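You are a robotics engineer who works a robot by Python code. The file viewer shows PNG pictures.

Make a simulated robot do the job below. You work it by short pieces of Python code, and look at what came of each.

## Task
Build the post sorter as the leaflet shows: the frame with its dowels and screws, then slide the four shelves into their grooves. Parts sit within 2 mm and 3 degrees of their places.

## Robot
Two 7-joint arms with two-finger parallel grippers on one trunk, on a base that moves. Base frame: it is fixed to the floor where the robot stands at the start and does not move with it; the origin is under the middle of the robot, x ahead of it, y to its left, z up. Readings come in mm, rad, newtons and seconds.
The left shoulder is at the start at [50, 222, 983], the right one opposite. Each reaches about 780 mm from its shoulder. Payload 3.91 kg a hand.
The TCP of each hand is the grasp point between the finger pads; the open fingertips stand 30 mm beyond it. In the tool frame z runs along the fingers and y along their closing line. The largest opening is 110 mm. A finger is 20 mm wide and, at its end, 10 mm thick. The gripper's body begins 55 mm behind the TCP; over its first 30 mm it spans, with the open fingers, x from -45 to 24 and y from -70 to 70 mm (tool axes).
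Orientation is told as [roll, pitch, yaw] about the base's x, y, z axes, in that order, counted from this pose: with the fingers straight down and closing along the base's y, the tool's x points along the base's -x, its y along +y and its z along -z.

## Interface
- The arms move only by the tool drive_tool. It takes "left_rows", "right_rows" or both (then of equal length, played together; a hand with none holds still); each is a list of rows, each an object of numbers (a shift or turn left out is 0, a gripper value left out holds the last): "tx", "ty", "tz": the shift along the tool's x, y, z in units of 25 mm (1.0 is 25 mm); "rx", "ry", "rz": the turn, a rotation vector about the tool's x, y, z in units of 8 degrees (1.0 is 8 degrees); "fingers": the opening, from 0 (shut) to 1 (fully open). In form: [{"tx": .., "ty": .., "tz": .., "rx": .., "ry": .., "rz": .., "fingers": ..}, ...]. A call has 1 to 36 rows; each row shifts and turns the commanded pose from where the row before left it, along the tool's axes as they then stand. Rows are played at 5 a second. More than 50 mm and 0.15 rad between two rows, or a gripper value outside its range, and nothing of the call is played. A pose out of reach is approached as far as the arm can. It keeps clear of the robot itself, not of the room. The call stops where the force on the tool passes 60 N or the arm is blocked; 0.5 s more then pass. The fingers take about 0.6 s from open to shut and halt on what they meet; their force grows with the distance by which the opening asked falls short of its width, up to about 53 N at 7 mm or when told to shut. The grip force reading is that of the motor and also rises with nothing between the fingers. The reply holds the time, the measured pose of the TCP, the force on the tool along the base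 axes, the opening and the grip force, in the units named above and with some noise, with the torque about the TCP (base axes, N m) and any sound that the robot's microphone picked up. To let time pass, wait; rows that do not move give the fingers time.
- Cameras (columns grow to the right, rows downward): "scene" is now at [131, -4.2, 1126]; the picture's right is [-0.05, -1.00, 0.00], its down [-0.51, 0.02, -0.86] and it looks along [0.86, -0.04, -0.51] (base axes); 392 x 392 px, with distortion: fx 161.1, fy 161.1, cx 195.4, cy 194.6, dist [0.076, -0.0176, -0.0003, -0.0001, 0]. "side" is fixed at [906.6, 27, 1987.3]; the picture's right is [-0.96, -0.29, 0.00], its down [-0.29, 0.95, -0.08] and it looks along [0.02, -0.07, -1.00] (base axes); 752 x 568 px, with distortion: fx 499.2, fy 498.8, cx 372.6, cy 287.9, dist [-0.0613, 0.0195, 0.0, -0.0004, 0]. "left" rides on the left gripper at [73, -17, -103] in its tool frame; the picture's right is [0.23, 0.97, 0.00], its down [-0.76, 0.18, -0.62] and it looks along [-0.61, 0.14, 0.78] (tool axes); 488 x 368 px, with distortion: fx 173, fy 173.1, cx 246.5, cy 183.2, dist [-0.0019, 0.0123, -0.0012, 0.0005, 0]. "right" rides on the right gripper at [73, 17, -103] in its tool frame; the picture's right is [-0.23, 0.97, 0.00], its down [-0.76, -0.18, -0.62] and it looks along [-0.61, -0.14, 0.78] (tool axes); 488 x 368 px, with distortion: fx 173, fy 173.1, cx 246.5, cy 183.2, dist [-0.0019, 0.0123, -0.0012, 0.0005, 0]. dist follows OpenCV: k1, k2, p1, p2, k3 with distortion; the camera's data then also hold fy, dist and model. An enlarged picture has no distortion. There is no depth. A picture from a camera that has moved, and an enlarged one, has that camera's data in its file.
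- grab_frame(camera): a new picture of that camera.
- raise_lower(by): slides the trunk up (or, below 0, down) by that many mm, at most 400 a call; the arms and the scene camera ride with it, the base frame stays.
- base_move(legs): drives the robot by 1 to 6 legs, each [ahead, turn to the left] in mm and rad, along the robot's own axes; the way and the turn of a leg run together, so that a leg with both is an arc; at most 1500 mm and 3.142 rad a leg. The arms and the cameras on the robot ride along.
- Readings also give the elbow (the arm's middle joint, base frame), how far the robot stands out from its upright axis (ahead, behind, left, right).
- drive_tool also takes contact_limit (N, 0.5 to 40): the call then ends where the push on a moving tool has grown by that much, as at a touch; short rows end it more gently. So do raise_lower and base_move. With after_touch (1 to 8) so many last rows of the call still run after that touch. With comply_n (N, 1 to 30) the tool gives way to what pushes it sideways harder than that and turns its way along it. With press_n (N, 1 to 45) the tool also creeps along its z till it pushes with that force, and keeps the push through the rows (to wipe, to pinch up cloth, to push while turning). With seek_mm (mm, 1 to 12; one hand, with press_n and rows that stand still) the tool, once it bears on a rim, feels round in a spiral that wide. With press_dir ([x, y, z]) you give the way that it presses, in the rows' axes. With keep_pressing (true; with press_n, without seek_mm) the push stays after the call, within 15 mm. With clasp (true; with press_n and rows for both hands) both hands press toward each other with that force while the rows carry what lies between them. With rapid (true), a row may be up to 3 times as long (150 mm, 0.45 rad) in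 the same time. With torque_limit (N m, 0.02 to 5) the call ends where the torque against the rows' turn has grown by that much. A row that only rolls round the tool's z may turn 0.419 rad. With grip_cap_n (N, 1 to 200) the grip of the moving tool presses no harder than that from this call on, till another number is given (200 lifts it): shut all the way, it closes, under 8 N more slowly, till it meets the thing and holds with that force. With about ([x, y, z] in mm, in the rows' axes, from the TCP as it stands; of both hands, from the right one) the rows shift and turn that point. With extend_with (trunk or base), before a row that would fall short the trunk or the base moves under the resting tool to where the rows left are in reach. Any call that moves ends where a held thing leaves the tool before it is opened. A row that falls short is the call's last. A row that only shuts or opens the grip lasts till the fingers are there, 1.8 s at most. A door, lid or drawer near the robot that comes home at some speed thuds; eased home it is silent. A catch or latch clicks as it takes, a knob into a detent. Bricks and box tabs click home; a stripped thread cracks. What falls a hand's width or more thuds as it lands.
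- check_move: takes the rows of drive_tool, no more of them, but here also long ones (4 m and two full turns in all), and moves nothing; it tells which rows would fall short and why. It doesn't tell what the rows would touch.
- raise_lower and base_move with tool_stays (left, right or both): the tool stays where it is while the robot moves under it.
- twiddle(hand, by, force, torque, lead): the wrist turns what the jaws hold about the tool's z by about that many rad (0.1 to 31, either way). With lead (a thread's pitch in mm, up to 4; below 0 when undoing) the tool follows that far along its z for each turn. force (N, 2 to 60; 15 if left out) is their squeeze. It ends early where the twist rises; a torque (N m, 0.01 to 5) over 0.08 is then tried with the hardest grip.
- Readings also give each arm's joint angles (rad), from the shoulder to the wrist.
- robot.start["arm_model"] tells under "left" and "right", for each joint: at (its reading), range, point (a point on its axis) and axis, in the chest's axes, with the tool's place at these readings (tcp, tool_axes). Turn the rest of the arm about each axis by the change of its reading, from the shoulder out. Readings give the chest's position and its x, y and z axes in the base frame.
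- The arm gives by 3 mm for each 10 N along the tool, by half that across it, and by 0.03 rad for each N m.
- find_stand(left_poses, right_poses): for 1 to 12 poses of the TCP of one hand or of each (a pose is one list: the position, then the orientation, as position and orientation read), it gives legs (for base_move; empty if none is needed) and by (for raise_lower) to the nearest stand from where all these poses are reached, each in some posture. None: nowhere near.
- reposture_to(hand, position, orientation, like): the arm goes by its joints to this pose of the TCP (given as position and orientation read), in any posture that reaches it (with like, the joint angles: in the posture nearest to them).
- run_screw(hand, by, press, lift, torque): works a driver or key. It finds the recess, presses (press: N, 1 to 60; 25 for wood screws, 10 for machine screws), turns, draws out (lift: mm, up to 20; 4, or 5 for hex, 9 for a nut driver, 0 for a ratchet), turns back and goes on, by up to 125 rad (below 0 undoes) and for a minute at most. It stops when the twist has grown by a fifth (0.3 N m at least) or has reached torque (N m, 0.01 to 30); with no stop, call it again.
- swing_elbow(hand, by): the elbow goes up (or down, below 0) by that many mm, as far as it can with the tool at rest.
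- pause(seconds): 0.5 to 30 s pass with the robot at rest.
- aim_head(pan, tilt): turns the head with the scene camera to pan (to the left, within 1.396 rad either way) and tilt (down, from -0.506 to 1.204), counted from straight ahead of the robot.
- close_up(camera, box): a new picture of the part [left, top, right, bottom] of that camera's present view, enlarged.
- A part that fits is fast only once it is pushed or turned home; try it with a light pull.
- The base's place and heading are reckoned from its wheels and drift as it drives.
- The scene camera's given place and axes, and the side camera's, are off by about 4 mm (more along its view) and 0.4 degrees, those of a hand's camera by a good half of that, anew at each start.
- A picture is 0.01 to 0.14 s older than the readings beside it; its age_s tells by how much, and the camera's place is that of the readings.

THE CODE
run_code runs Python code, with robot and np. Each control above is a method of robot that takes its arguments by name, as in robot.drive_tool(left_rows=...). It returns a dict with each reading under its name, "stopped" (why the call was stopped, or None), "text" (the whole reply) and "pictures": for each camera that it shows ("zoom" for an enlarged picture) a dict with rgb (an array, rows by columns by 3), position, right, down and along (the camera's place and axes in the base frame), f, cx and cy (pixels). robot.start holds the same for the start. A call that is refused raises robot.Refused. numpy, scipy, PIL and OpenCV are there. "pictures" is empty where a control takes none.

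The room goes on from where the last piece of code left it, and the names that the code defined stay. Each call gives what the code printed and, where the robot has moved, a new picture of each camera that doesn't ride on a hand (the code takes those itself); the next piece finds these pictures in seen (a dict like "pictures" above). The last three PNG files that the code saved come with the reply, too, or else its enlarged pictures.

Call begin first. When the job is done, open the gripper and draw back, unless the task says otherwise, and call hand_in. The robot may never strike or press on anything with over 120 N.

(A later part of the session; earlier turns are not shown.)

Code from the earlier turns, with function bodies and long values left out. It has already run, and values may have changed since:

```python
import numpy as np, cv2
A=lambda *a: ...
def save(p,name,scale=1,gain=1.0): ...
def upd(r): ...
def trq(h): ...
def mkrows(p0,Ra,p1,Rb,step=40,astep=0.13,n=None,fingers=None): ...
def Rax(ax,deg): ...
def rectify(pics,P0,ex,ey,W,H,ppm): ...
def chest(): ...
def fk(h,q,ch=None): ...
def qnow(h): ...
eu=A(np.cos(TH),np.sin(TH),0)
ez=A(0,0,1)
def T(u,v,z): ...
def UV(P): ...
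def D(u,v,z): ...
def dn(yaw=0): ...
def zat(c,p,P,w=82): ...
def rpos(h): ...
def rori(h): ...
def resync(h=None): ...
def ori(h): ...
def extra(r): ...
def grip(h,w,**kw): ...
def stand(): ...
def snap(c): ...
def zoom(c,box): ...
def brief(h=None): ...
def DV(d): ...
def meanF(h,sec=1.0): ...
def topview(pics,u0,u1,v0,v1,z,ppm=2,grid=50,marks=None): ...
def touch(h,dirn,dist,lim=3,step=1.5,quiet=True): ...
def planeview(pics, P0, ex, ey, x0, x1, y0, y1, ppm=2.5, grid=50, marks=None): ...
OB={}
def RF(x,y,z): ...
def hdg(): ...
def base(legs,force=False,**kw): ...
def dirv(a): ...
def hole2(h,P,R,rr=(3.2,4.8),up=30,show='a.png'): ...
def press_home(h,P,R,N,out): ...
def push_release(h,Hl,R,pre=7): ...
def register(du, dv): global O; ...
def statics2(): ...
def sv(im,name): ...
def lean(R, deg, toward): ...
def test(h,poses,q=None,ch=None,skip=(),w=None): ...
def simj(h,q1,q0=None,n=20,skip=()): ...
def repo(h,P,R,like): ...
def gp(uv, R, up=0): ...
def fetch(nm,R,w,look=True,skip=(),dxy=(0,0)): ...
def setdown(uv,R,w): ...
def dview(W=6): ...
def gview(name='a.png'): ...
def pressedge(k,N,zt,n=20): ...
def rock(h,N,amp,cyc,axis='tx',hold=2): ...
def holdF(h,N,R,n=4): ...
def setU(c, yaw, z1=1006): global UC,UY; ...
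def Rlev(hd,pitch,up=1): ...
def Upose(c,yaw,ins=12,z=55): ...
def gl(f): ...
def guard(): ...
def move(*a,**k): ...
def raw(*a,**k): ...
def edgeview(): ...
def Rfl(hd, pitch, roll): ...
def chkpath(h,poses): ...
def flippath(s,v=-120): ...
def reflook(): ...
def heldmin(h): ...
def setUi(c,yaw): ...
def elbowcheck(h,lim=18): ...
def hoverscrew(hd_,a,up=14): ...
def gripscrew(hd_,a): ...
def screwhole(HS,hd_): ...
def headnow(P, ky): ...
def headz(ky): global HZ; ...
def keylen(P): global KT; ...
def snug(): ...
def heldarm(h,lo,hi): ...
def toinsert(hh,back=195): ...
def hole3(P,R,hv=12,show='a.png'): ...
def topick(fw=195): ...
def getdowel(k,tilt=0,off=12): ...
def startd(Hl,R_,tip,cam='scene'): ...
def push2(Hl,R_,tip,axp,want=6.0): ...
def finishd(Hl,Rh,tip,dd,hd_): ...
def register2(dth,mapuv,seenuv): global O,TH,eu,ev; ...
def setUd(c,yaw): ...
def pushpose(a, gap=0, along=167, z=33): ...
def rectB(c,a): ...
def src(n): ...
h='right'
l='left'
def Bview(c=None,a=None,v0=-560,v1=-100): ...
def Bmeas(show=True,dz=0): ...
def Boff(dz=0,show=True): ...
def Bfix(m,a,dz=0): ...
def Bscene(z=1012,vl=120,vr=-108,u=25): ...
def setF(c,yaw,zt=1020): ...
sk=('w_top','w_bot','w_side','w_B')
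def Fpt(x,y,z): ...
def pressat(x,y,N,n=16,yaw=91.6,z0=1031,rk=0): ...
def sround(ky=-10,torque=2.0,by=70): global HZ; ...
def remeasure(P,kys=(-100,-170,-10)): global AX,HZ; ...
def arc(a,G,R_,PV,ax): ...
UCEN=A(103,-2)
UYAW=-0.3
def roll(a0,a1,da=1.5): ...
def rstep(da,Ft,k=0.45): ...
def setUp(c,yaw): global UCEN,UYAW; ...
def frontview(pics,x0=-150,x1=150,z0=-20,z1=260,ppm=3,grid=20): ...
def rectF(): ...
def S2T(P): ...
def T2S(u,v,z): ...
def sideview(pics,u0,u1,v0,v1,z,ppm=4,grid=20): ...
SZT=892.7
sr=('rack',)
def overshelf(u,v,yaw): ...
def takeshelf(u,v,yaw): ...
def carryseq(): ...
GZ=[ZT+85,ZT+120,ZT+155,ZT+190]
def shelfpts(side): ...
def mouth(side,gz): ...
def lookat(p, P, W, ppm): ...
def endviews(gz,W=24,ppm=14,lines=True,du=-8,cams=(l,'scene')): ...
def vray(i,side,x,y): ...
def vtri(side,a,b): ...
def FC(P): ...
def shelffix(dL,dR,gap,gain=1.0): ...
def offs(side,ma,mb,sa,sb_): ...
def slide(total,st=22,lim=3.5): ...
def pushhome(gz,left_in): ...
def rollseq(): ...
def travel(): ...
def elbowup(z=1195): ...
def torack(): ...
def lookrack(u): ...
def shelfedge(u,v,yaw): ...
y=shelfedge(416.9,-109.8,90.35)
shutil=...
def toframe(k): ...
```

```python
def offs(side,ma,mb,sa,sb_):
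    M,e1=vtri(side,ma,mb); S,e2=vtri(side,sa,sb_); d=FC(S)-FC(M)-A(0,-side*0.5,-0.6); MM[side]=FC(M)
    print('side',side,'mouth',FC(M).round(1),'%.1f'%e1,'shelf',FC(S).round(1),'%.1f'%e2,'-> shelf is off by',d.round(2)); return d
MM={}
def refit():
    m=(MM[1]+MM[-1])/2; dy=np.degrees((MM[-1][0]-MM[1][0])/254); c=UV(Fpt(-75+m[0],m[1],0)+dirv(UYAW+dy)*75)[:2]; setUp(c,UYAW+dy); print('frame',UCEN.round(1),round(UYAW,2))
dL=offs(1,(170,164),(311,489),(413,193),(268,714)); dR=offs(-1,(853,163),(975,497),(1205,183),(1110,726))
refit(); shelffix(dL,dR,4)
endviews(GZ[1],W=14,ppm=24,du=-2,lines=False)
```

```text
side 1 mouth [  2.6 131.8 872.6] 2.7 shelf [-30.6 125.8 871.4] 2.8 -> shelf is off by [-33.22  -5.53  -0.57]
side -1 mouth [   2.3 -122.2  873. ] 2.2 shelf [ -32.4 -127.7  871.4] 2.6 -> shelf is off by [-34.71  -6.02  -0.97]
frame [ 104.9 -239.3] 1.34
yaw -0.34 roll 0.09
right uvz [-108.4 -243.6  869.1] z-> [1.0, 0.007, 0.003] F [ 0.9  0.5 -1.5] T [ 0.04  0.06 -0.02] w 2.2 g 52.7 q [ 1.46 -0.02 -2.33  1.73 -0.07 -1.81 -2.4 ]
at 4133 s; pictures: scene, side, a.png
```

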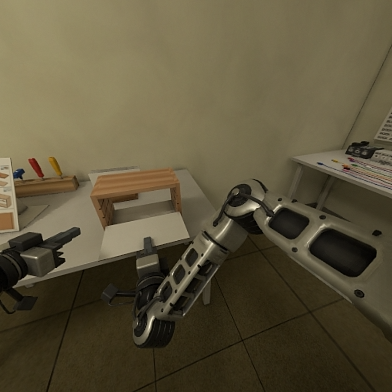

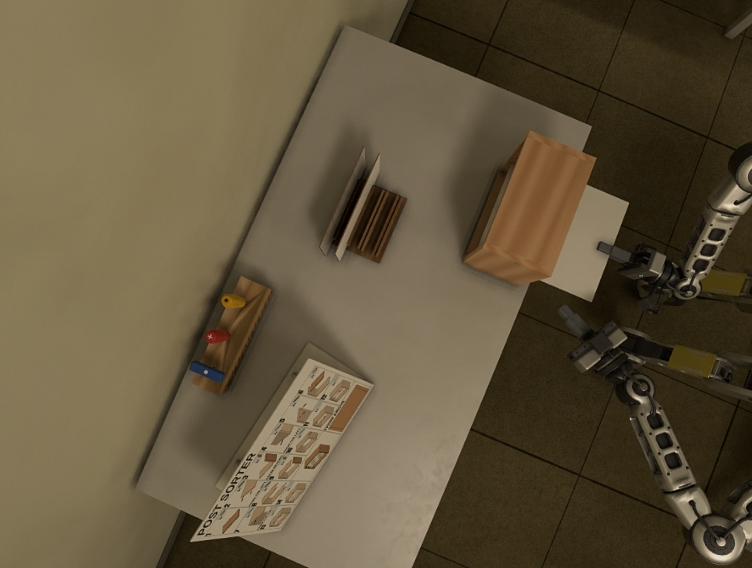

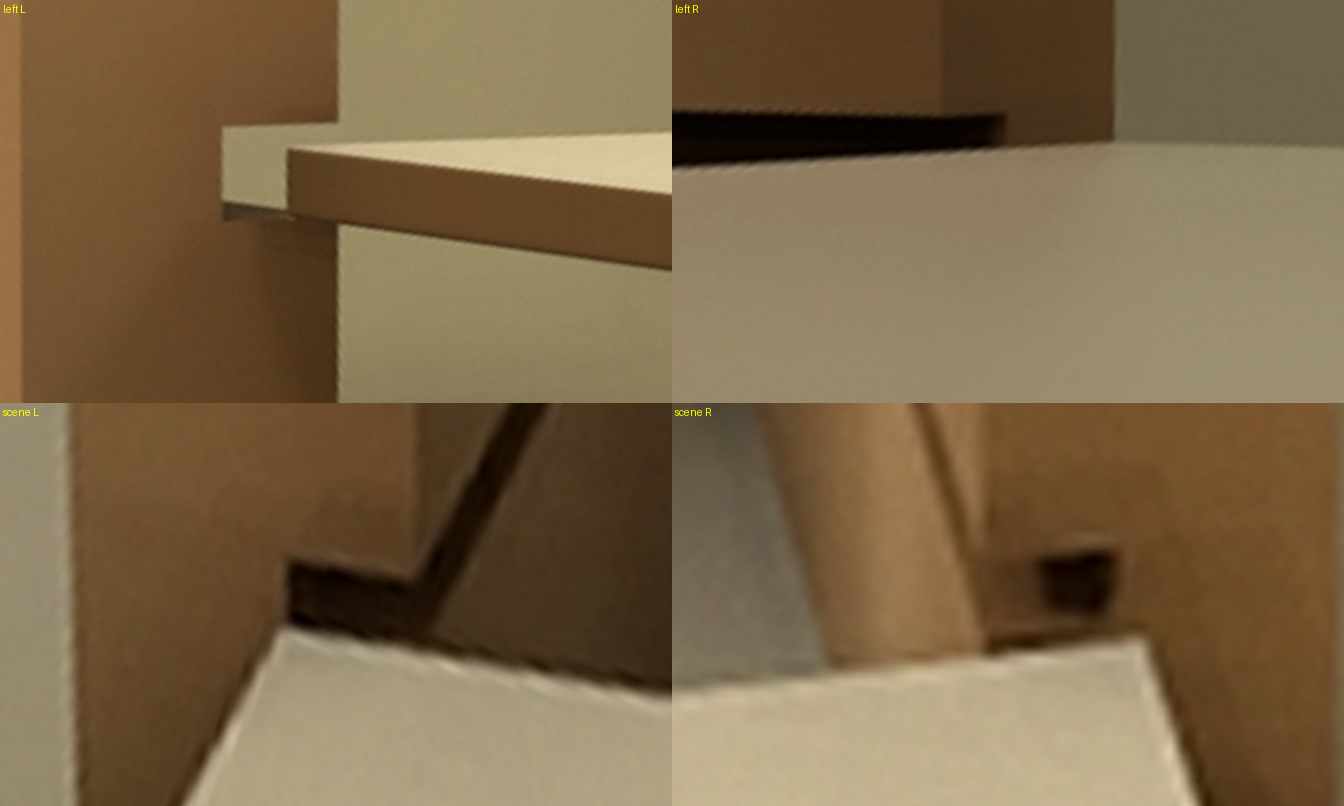

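```python
dL=offs(1,(222,127),(288,560),(288,149),(282,627)); dR=offs(-1,(1005,114),(1116,550),(1112,141),(1145,637))
shelffix(dL,dR,1.5)
ok=touch(h,dirv(UYAW),9,lim=2,step=1.0); print(ok,meanF(h,0.5).round(1),DV(trq(h)).round(2)); brief(h)
endviews(GZ[1],W=14,ppm=24,du=-2,lines=False)
```

```text
side 1 mouth [  0.2 127.2 872.6] 3.0 shelf [ -3.5 126.2 871.9] 2.8 -> shelf is off by [-3.79 -0.5  -0.15]
side -1 mouth [   0.3 -126.9  873. ] 2.6 shelf [  -4.7 -127.2  871.9] 2.4 -> shelf is off by [-4.93 -0.81 -0.47]
yaw -0.26 roll 0.07
right uvz [-106.3 -243.3  870.5] z-> [1.0, 0.007, 0.003] F [-0.8  0.  -1.1] T [0.   0.08 0.01] w 2.2 g 52.5 q [ 1.46 -0.02 -2.33  1.72 -0.07 -1.8  -2.4 ]
True [-0.2  0.2 -0.7] [-0.02  0.06 -0.04]
right uvz [-104.2 -242.9  870.2] z-> [1.0, 0.005, 0.003] F [ 0.3 -0.1 -1.8] T [-0.02  0.06 -0.04] w 2.2 g 52.8 q [ 1.47 -0.02 -2.32  1.71 -0.07 -1.79 -2.4 ]
at 4136 s; pictures: scene, side, a.png
```

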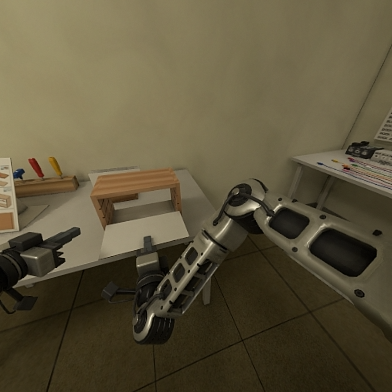

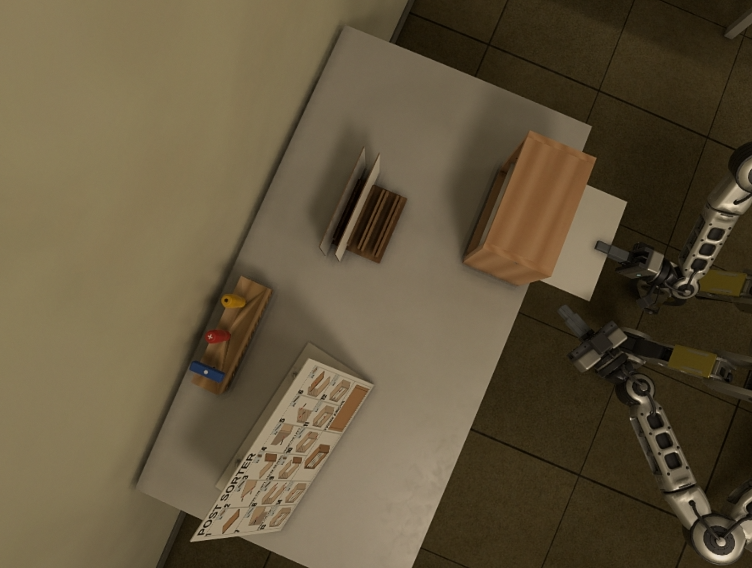

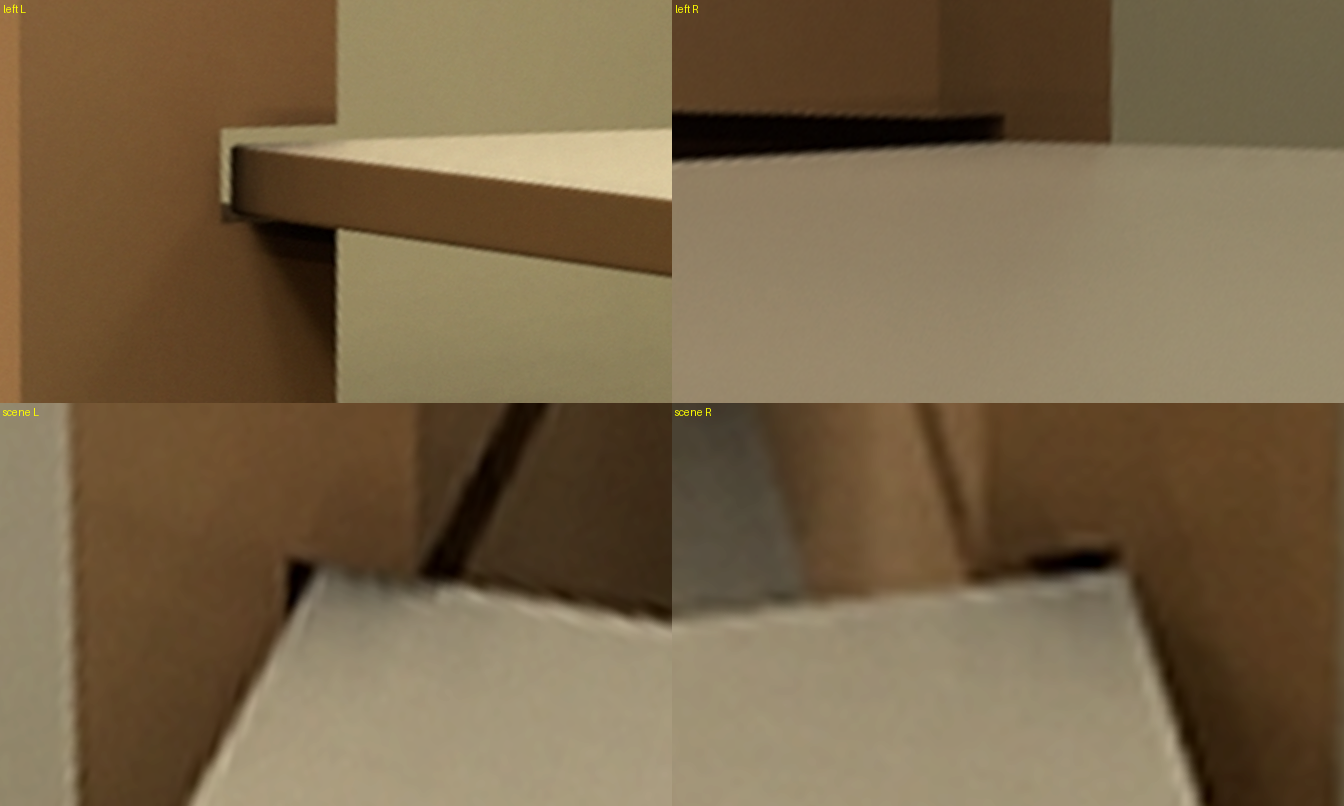

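```python
R_=rori(h); C=rpos(h)+R_@A(0,0,138); Q=Rax(dirv(UYAW),-0.08); P2=C+D(-0.3,0.7,0.3)+Q@(rpos(h)-C)
upd(robot.drive_tool(right_rows=mkrows(rpos(h),R_,P2,Q@R_,n=2)+[{}])); resync(h); brief(h)
ok=touch(h,dirv(UYAW),8,lim=2.5,step=1.0); print(ok,meanF(h,0.5).round(1),DV(trq(h)).round(2)); brief(h)
endviews(GZ[1],W=14,ppm=24,du=-2,lines=False)
```

```text
right uvz [-103.1 -242.4  869.5] z-> [1.0, 0.009, 0.001] F [-1.  -1.1 -0.3] T [ 0.02 -0.01 -0.26] w 2.2 g 52.9 q [ 1.43  0.01 -2.29  1.71 -0.12 -1.78 -2.44]
True [ 0.4 -0.7 -0.8] [-0.05 -0.02 -0.09]
right uvz [-101.4 -242.8  869.3] z-> [1.0, 0.009, 0.001] F [-0.4 -1.6 -0.5] T [-0.05 -0.02 -0.09] w 2.2 g 52.6 q [ 1.43  0.   -2.29  1.7  -0.12 -1.78 -2.44]
at 4139 s; pictures: scene, side, a.png
```

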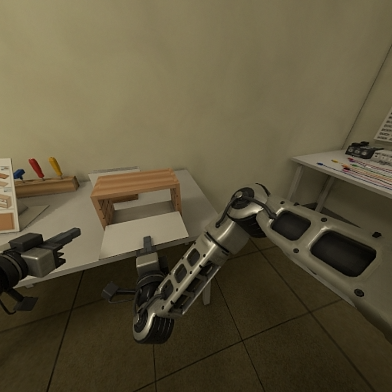

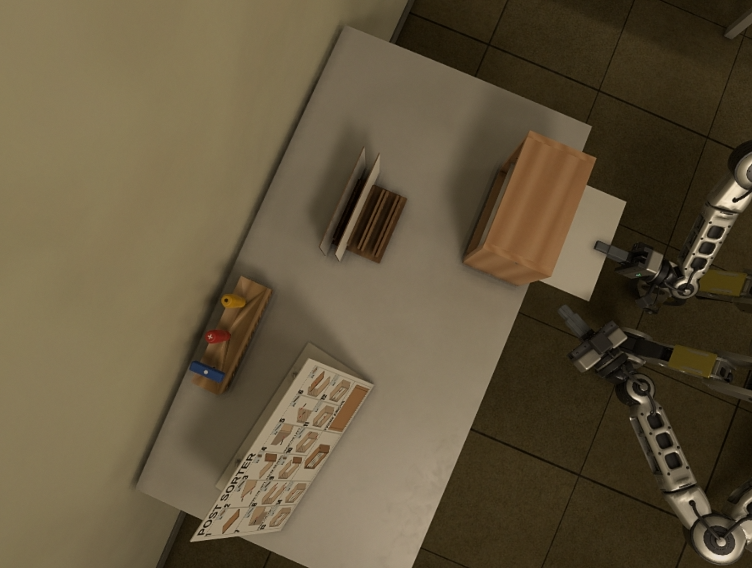

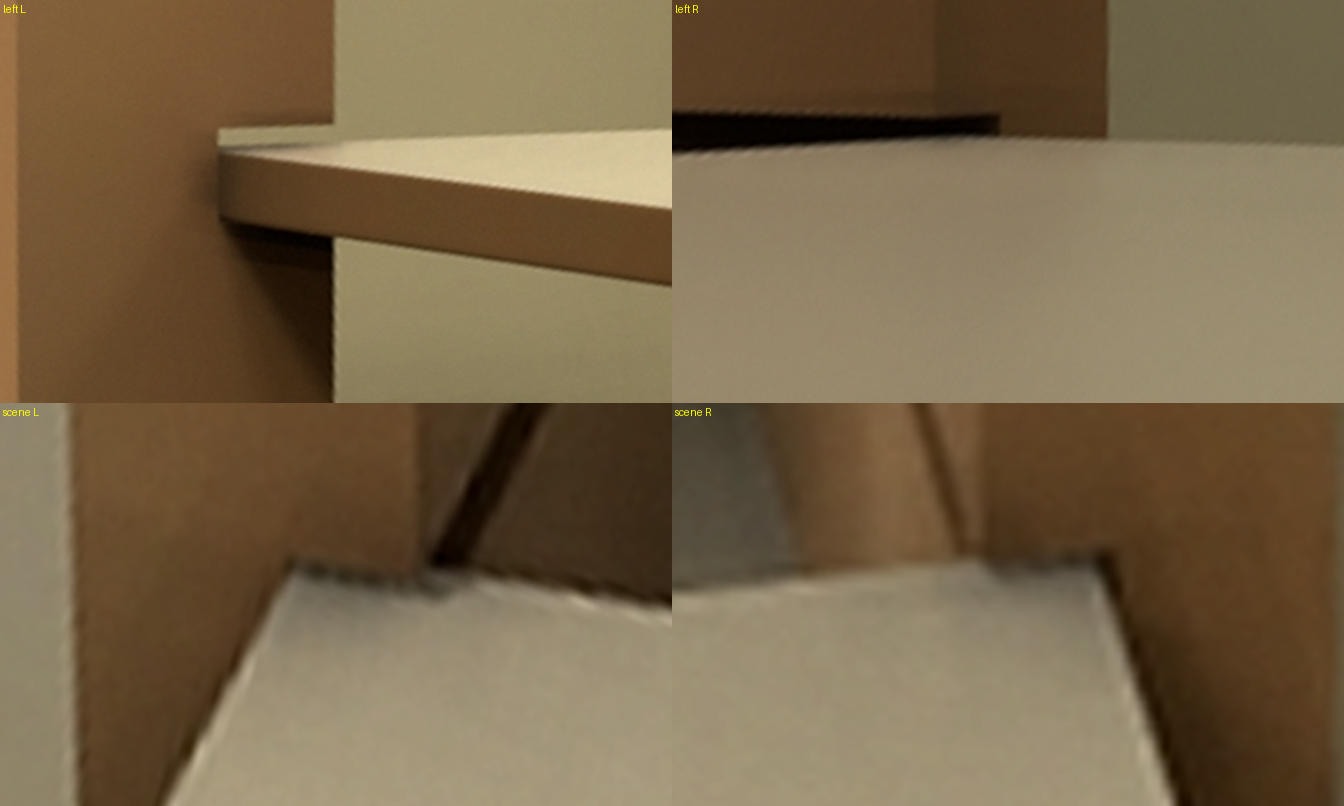

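```python
def slide(total,st=20,lim=4):
    ax=dirv(UYAW); P0=rpos(h); done=0; stuck=0
    for i in range(16):
        F=meanF(h,0.5)+A(0,0,0.5)
        d=D(0,np.clip(F[1]*0.3,-0.8,0.8),np.clip(F[2]*0.3,-0.8,0.8)) if np.abs(F[1:]).max()>0.6 else D(0,0,0)
        s=min(st if done>10 else 10,total-done); R_=rori(h); t=R_.T@(d+ax*s)/25; n=max(2,int(s/2.5))
        r=upd(robot.drive_tool(right_rows=[dict(tx=float(t[0]/n),ty=float(t[1]/n),tz=float(t[2]/n))]*n,contact_limit=lim)); resync(h)
        d0=done; done=(rpos(h)-P0)@ax; F=meanF(h,0.5); print('in %.1f'%done,'side %.1f'%((rpos(h)-P0)@dirv(UYAW+90)),'z %.1f'%rpos(h)[2],'F',F.round(1),'T',DV(trq(h)).round(2),bool(r['stopped']),extra(r))
        stuck=stuck+1 if done-d0<3 else 0
        if total-done<3 or stuck>=2 or F[0]<-3: break
    return done
grip(h,0,grip_cap_n=12); d=slide(84)
endviews(GZ[1],W=14,ppm=24,du=-2,lines=False); brief(h)
```

```text
in 9.8 side -0.6 z 869.5 F [-0.2 -0.7 -0.6] T [ 0.01  0.04 -0.01] False []
in 22.7 side -0.3 z 869.2 F [ 0.6  0.6 -0.5] T [ 0.01 -0.02  0.12] False []
in 41.3 side -1.3 z 868.3 F [-0.2  1.3 -0.8] T [-0.    0.02  0.09] False []
in 59.6 side -1.2 z 870.4 F [-0.2 -1.4 -0.7] T [ 0.01  0.01 -0.07] False []
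in 82.7 side -0.6 z 869.7 F [-0.1  0.  -0.2] T [ 0.02  0.01 -0.04] False []
right uvz [ -20.4 -240.4  869.7] z-> [1.0, 0.009, -0.002] F [ 0.7 -0.1 -0.7] T [ 0.02  0.01 -0.04] w 2.9 g 13.2 q [ 1.44 -0.   -2.27  1.43 -0.11 -1.5  -2.43]
at 4153 s; pictures: scene, side, a.png
```

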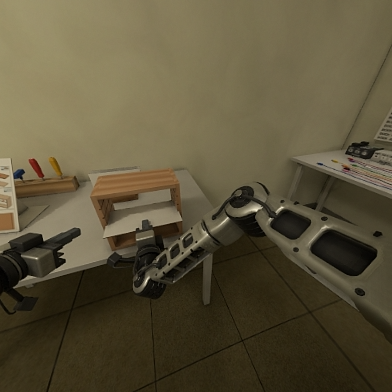

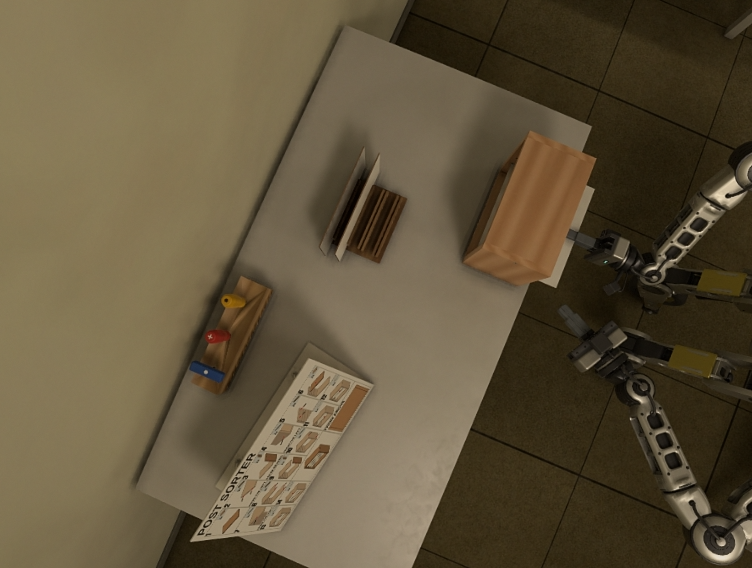

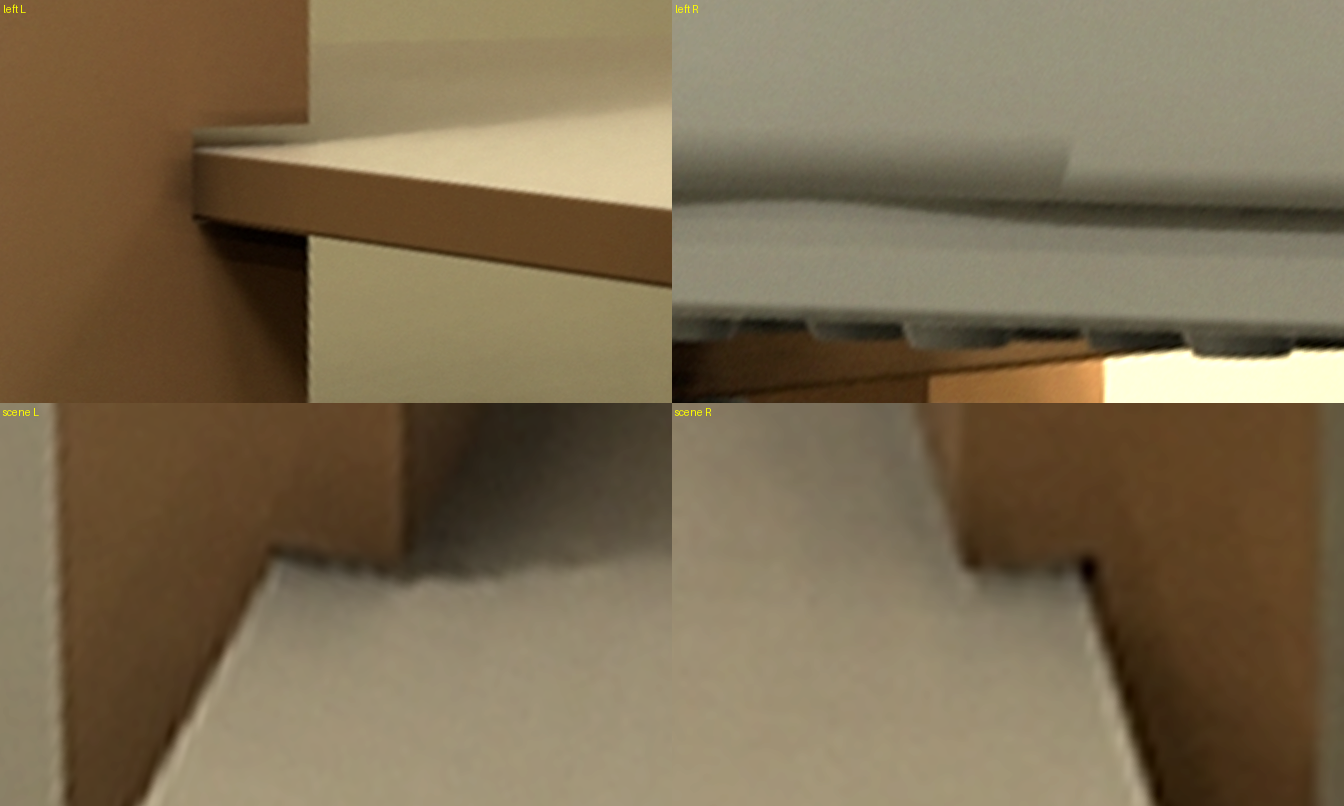

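```python
pushhome(GZ[1],57)
move(h,rpos(h)-dirv(UYAW)*110,ori(h),skip=sk,step=12)
endviews(GZ[1],W=14,ppm=24,du=-2,lines=False); brief(h)
```

```text
to go 6.9 [-0.2  0.5 -0.3]
touch False past the face by 2.4 [-1.4  0.4 -0.6]
right uvz [-106.8 -245.4  871. ] z-> [1.0, 0.009, -0.002] F [ 0.4 -0.5 -0.4] T [-0.01 -0.04  0.01] w 0.0 g 14.9 q [ 1.43  0.02 -2.29  1.73 -0.13 -1.8  -2.45]
at 4169 s; pictures: scene, side, a.png
```

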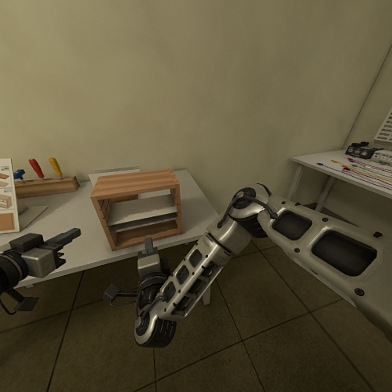

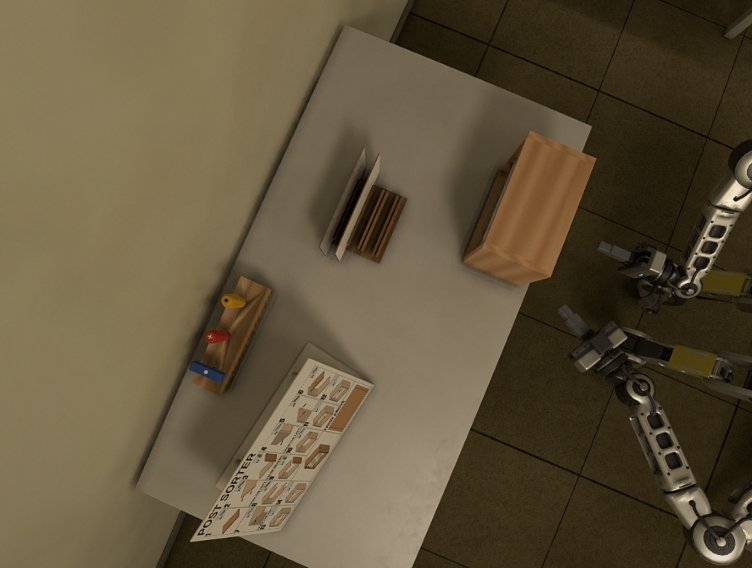

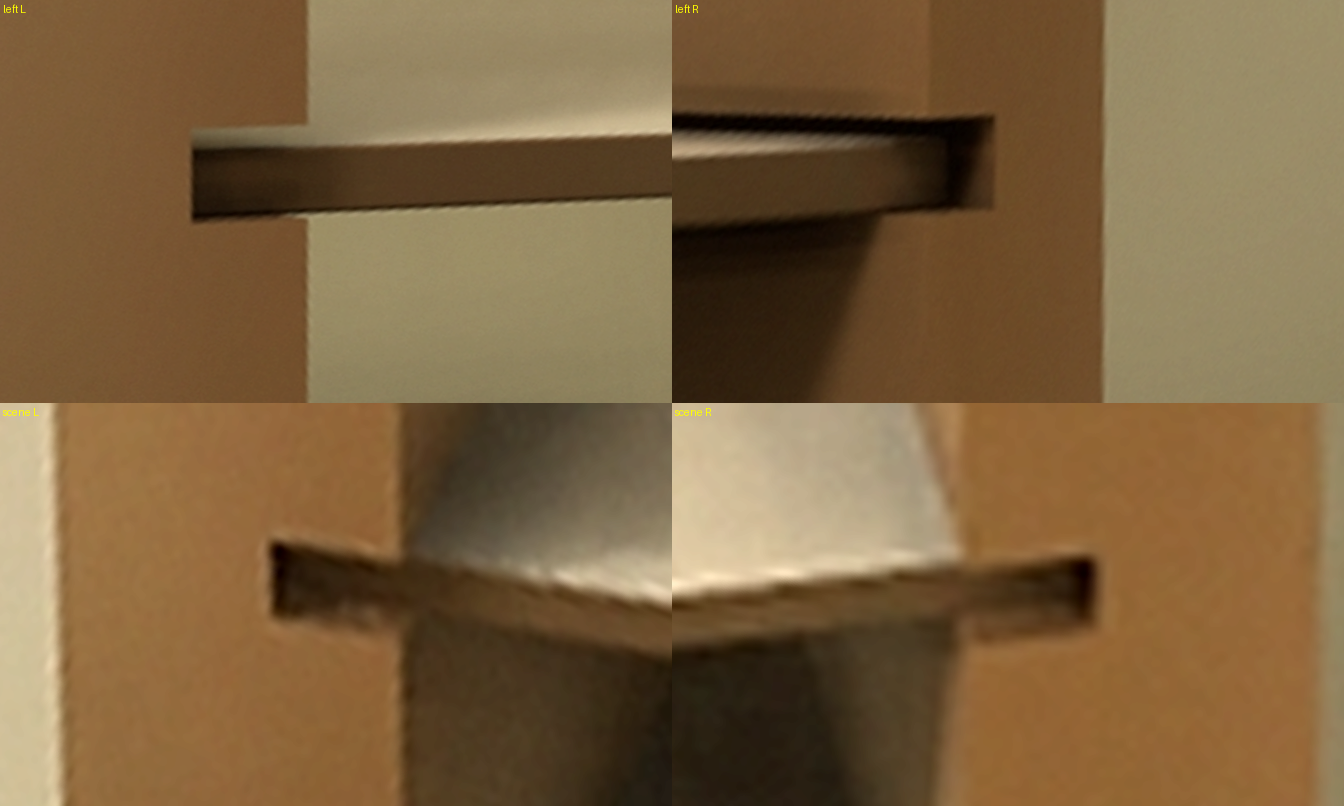

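```python
travel(); torack()
c,Q,e=OB['leaflet']; print(DV(Q[:,0]),DV(Q[:,1]),DV(Q[:,2]),UV(c))
sc=snap('scene'); save(zoom('scene',[125,195,195,245]),'b.png',2); print(sc['rgb'].shape)
lookrack(455.5)
```

```text
10 every row is in reach
  !err right [-3.26 -2.26  0.7 ] 0.007
left uvz [-209.6  125.4 1080.7] z-> [0.001, -0.002, -1.0] F [-0.2 -1.1  0.9] T [-0.02 -0.    0.  ] w 0.0 g 0.0 q [ 2.3   1.26 -1.92  1.79  1.86 -1.87  0.71]
right uvz [-190.4 -481.8 1135. ] z-> [0.574, -0.009, -0.819] F [-0.4  0.4 -0.1] T [-0.    0.01  0.01] w 0.0 g 15.2 q [ 1.5   0.91 -0.74  2.2   1.37 -2.   -0.5 ]
  elbow [-413. -727. 1196.] clear 411 [ 2.14  1.08 -1.5   2.19  1.58 -1.62 -0.46]
stand uv [-225.   58. 1110.] heading 39.9
  elbow [ 219. -191. 1196.] clear 91 [ 2.14  1.08 -1.5   2.19  1.58 -1.62 -0.46]
[-0.16 -0.99  0.01] [-0.48  0.07 -0.87] [ 0.86 -0.15 -0.49] [369.8  448.06 887.74]
(392, 392, 3)
  elbow [ 170. -288. 1121.] clear 68 [ 1.91  1.52 -1.58  1.87  1.69 -1.88 -0.69]
  elbow [ 191. -263. 1124.] clear 71 [ 1.76  1.42 -1.61  1.18  1.54 -1.72 -1.13]
at 4196 s; pictures: scene, side, b.png, a.png
```

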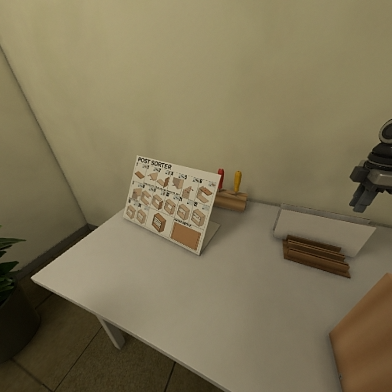

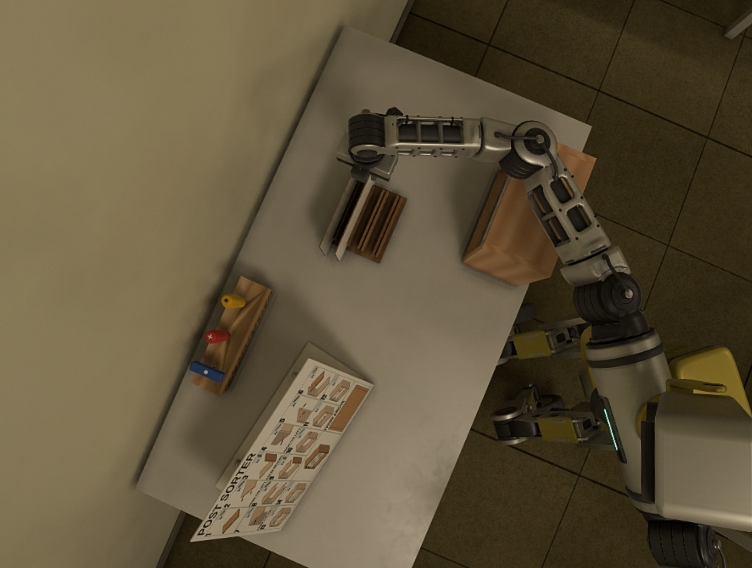

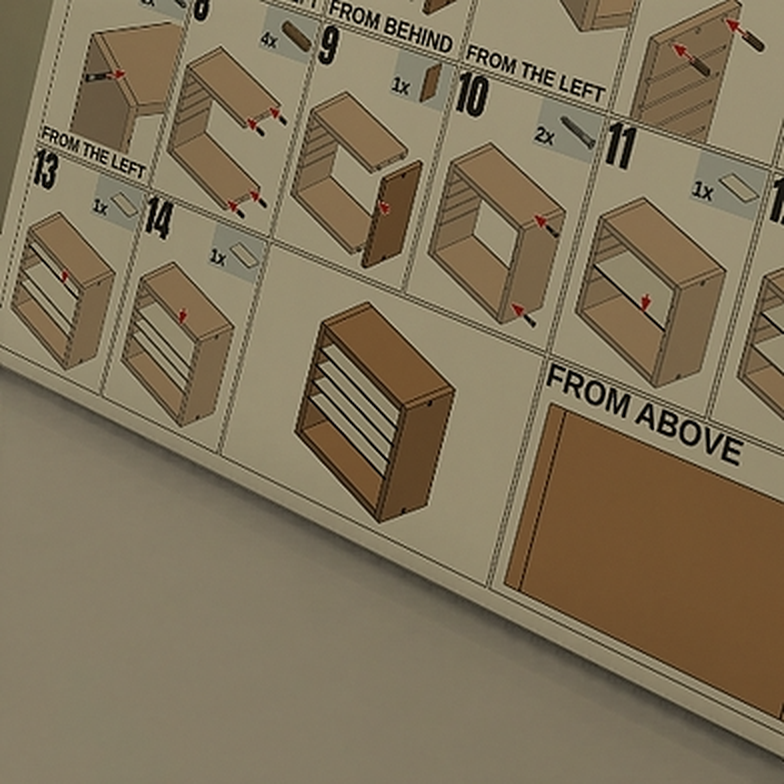

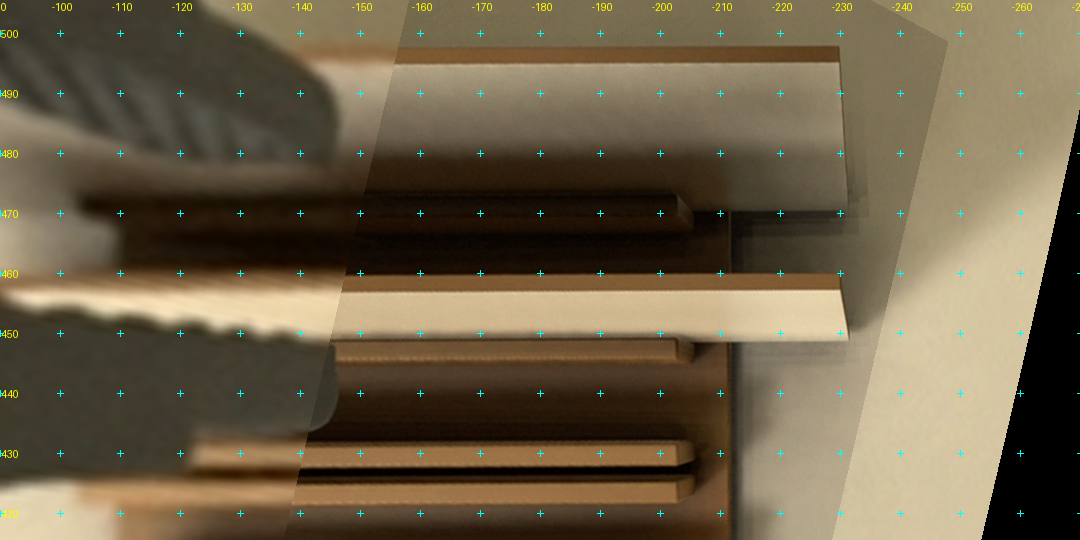

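```python
LP=c+Q@A(-10,105,0); nrm=-Q[:,2]; C=LP+nrm*215; Rl=Rlev(-10,45,-1); Pl=C-Rl@A(73,-17,-103)
seq=[(T(60,520,1040),Rlev(10,70,-1)),(Pl+ez*40-eu*40,Rl),(Pl,Rl)]
test(l,seq)
if chkpath(l,seq):
    for P,R in seq: move(l,P,R,step=25)
    upd(robot.pause(seconds=0.5)); p=snap(l); zL_=zat(l,p,LP,90)
    sv(planeview([p,zL_],LP,Q[:,0],-Q[:,1],-60,60,-48,48,11,1000),'a.png')
```

```text
[  60.  520. 1040.] q [ 1.82  0.78 -1.56  1.69  1.63 -1.41  0.4 ] err 0.0 marg 0.26 sw 420 elb [-285.  553. 1168.] {}
[221. 492. 920.] q [ 1.21  0.45 -1.17  1.3   1.28 -0.93 -0.13] err 0.0 marg 0.76 sw 490 elb [-198.  517. 1023.] {}
[261. 492. 880.] q [ 1.18  0.27 -1.14  1.02  1.28 -0.86 -0.29] err 0.0 marg 0.67 sw 530 elb [-158.  486. 1009.] {}
5 every row is in reach
at 4203 s; pictures: scene, side, a.png
```

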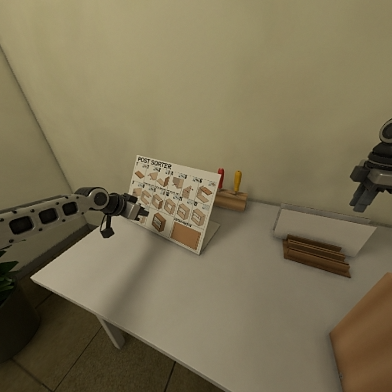

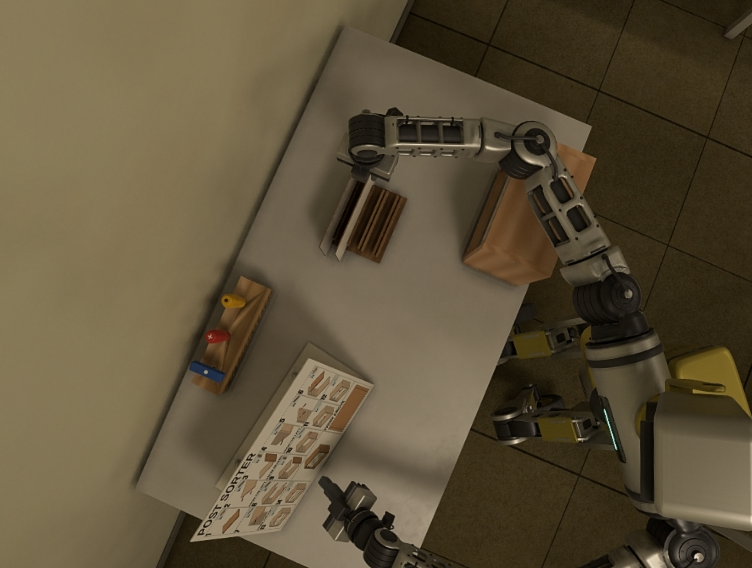

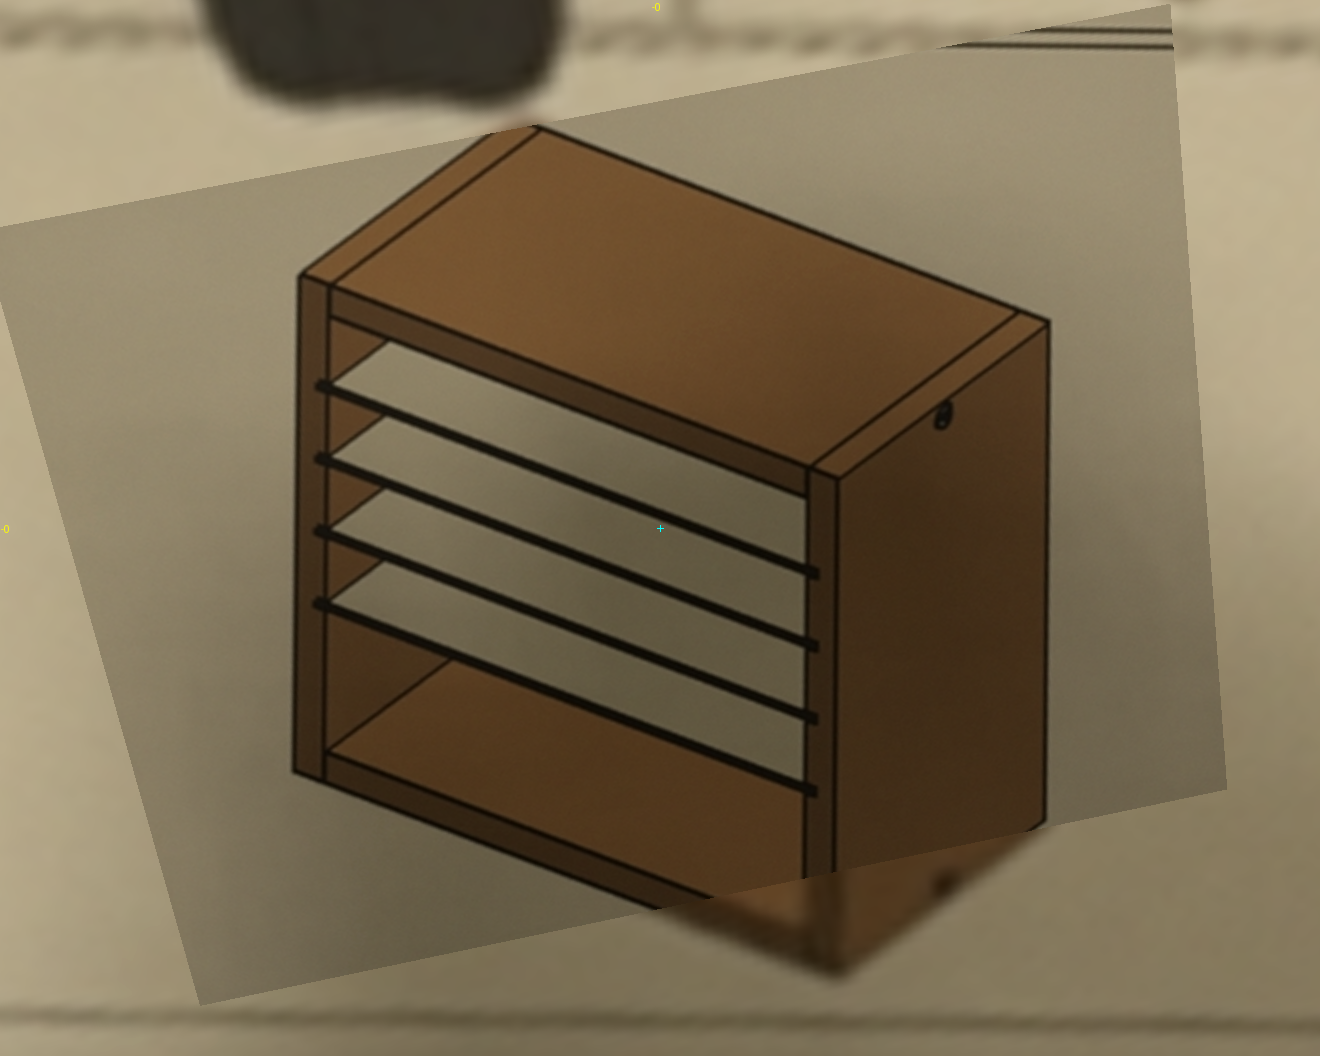

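```python
zL2=zat(l,snap(l),LP+Q@A(-8,4,0),100)
ppm=22; G_=rectify([zL2],LP+Q@A(-60,-48,0),Q[:,0],Q[:,1],120,96,ppm).astype(float).mean(2)
from scipy.ndimage import map_coordinates
sl=(467-285)/(808-331)
def prof(x0,x1):
    ys=np.arange(-40,1080,0.5); xs=np.arange(x0,x1,1.0)*2
    P=np.array([map_coordinates(G_,[2*285+(x-662)*sl+ys,np.full_like(ys,x)],order=1) for x in xs]); return ys,P.mean(0)
import PIL.ImageDraw as ID
from scipy.signal import find_peaks
for x0,x1 in((420,480),(540,600),(660,720)):
    ys,p_=prof(x0,x1); pk,_=find_peaks(-p_,prominence=6); out=[]
    for i in pk:
        lo=p_[i]; L_=p_[max(0,i-44):i].max(); R2=p_[i:i+44].max()
        a=i
        while a>0 and p_[a]<(lo+L_)/2: a-=1
        b=i
        while b<len(p_)-1 and p_[b]<(lo+R2)/2: b+=1
        ya=ys[a]+0.5*(p_[a]-(lo+L_)/2)/(p_[a]-p_[a+1]+1e-9); yb=ys[b]-0.5*(p_[b]-(lo+R2)/2)/(p_[b]-p_[b-1]+1e-9); out.append(((ya+yb)/2,yb-ya))
    out=np.array(out); y0,y1=out[0,0],out[-1,0]
    print(np.round(240*(y1-out[:,0])/(y1-y0),2),np.round(out[:,1]*240/(y1-y0),2))
sv(planeview([zL2],LP,Q[:,0],-Q[:,1],-36,-20,-12,26,30,1000),'a.png'); sv(planeview([zL2],LP,Q[:,0],-Q[:,1],4,20,-30,8,30,1000),'b.png')
```

```text
[240.   225.26 190.09 155.09 120.07  85.    14.88   0.  ] [2.76 2.75 5.33 5.33 5.35 5.46 2.69 2.66]
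[240.   225.25 190.1  155.1  120.08  85.02  14.88   0.  ] [2.75 2.72 5.3  5.34 5.35 5.43 2.69 2.65]
[240.   225.24 190.09 155.1  120.08  85.02  14.89   0.  ] [2.74 2.71 5.33 5.34 5.35 5.42 2.69 2.64]
at 4203 s; pictures: a.png, b.png
```

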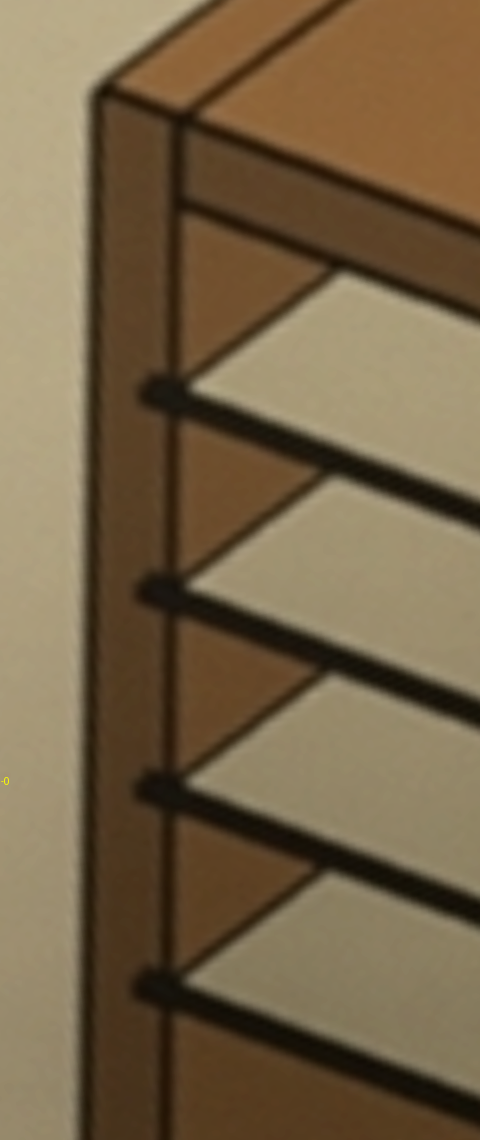

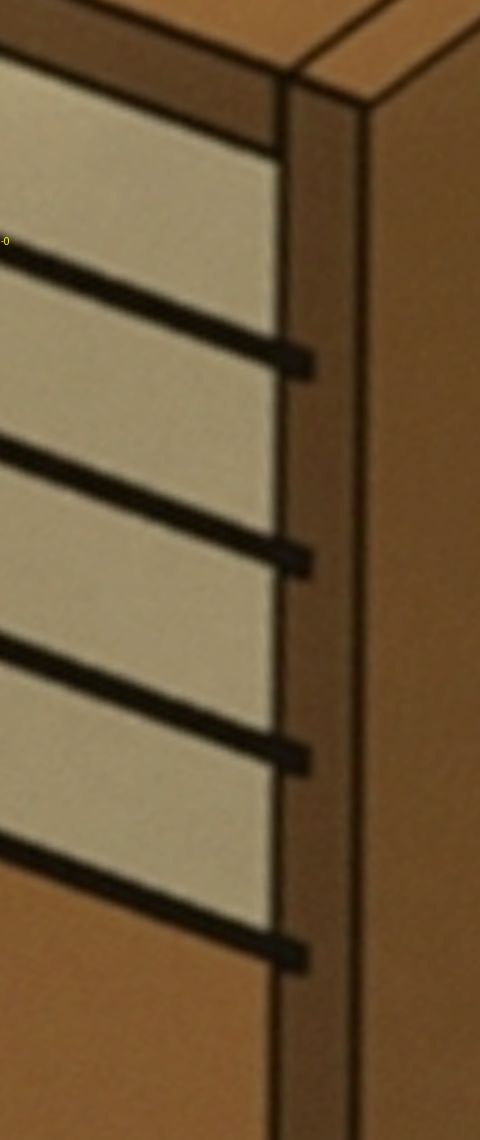

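```python
for P,R in [(Pl+ez*50-eu*60,Rl),(T(60,520,1040),Rlev(10,70,-1)),(RF(380,380,1080),dn(hdg()+10))]: move(l,P,R,step=25)
overshelf(457.9,-105,90.3); y=shelfedge(457.9,-105,90.3)
if abs(y)<2.5:
    shutil.copy('a.png','b.png'); takeshelf(457.9+y,-104.0,90.3)
```

```text
right uvz [ 457.8 -103.9  930.4] z-> [-0.004, 0.004, -1.0] F [-0.2 -0.6  0. ] T [-0.    0.01  0.02] w 20.1 g 0.0 q [ 1.66  1.34 -1.66  1.22  1.59 -1.58 -1.  ]
edge [0.85 0.95]
[ 459.8 -103.1  887.9]
[-1.  -0.3 -0.4]
right uvz [ 459.8 -104.3  888.5] z-> [-0.003, -0.004, -1.0] F [-2.6 -0.9  0.3] T [-0.12  0.19 -0.01] w 2.3 g 52.8 q [ 1.57  1.33 -1.68  1.2   1.61 -1.47 -1.01]
[-0.2  0.2 -0.8]
right uvz [ 458.1 -103.1  943.3] z-> [0.004, -0.002, -1.0] F [ 0.  -0.2 -0.2] T [0.01 0.02 0.01] w 2.3 g 52.8 q [ 1.66  1.34 -1.61  1.22  1.57 -1.62 -1.  ]
at 4221 s; pictures: scene, side, b.png, a.png
```

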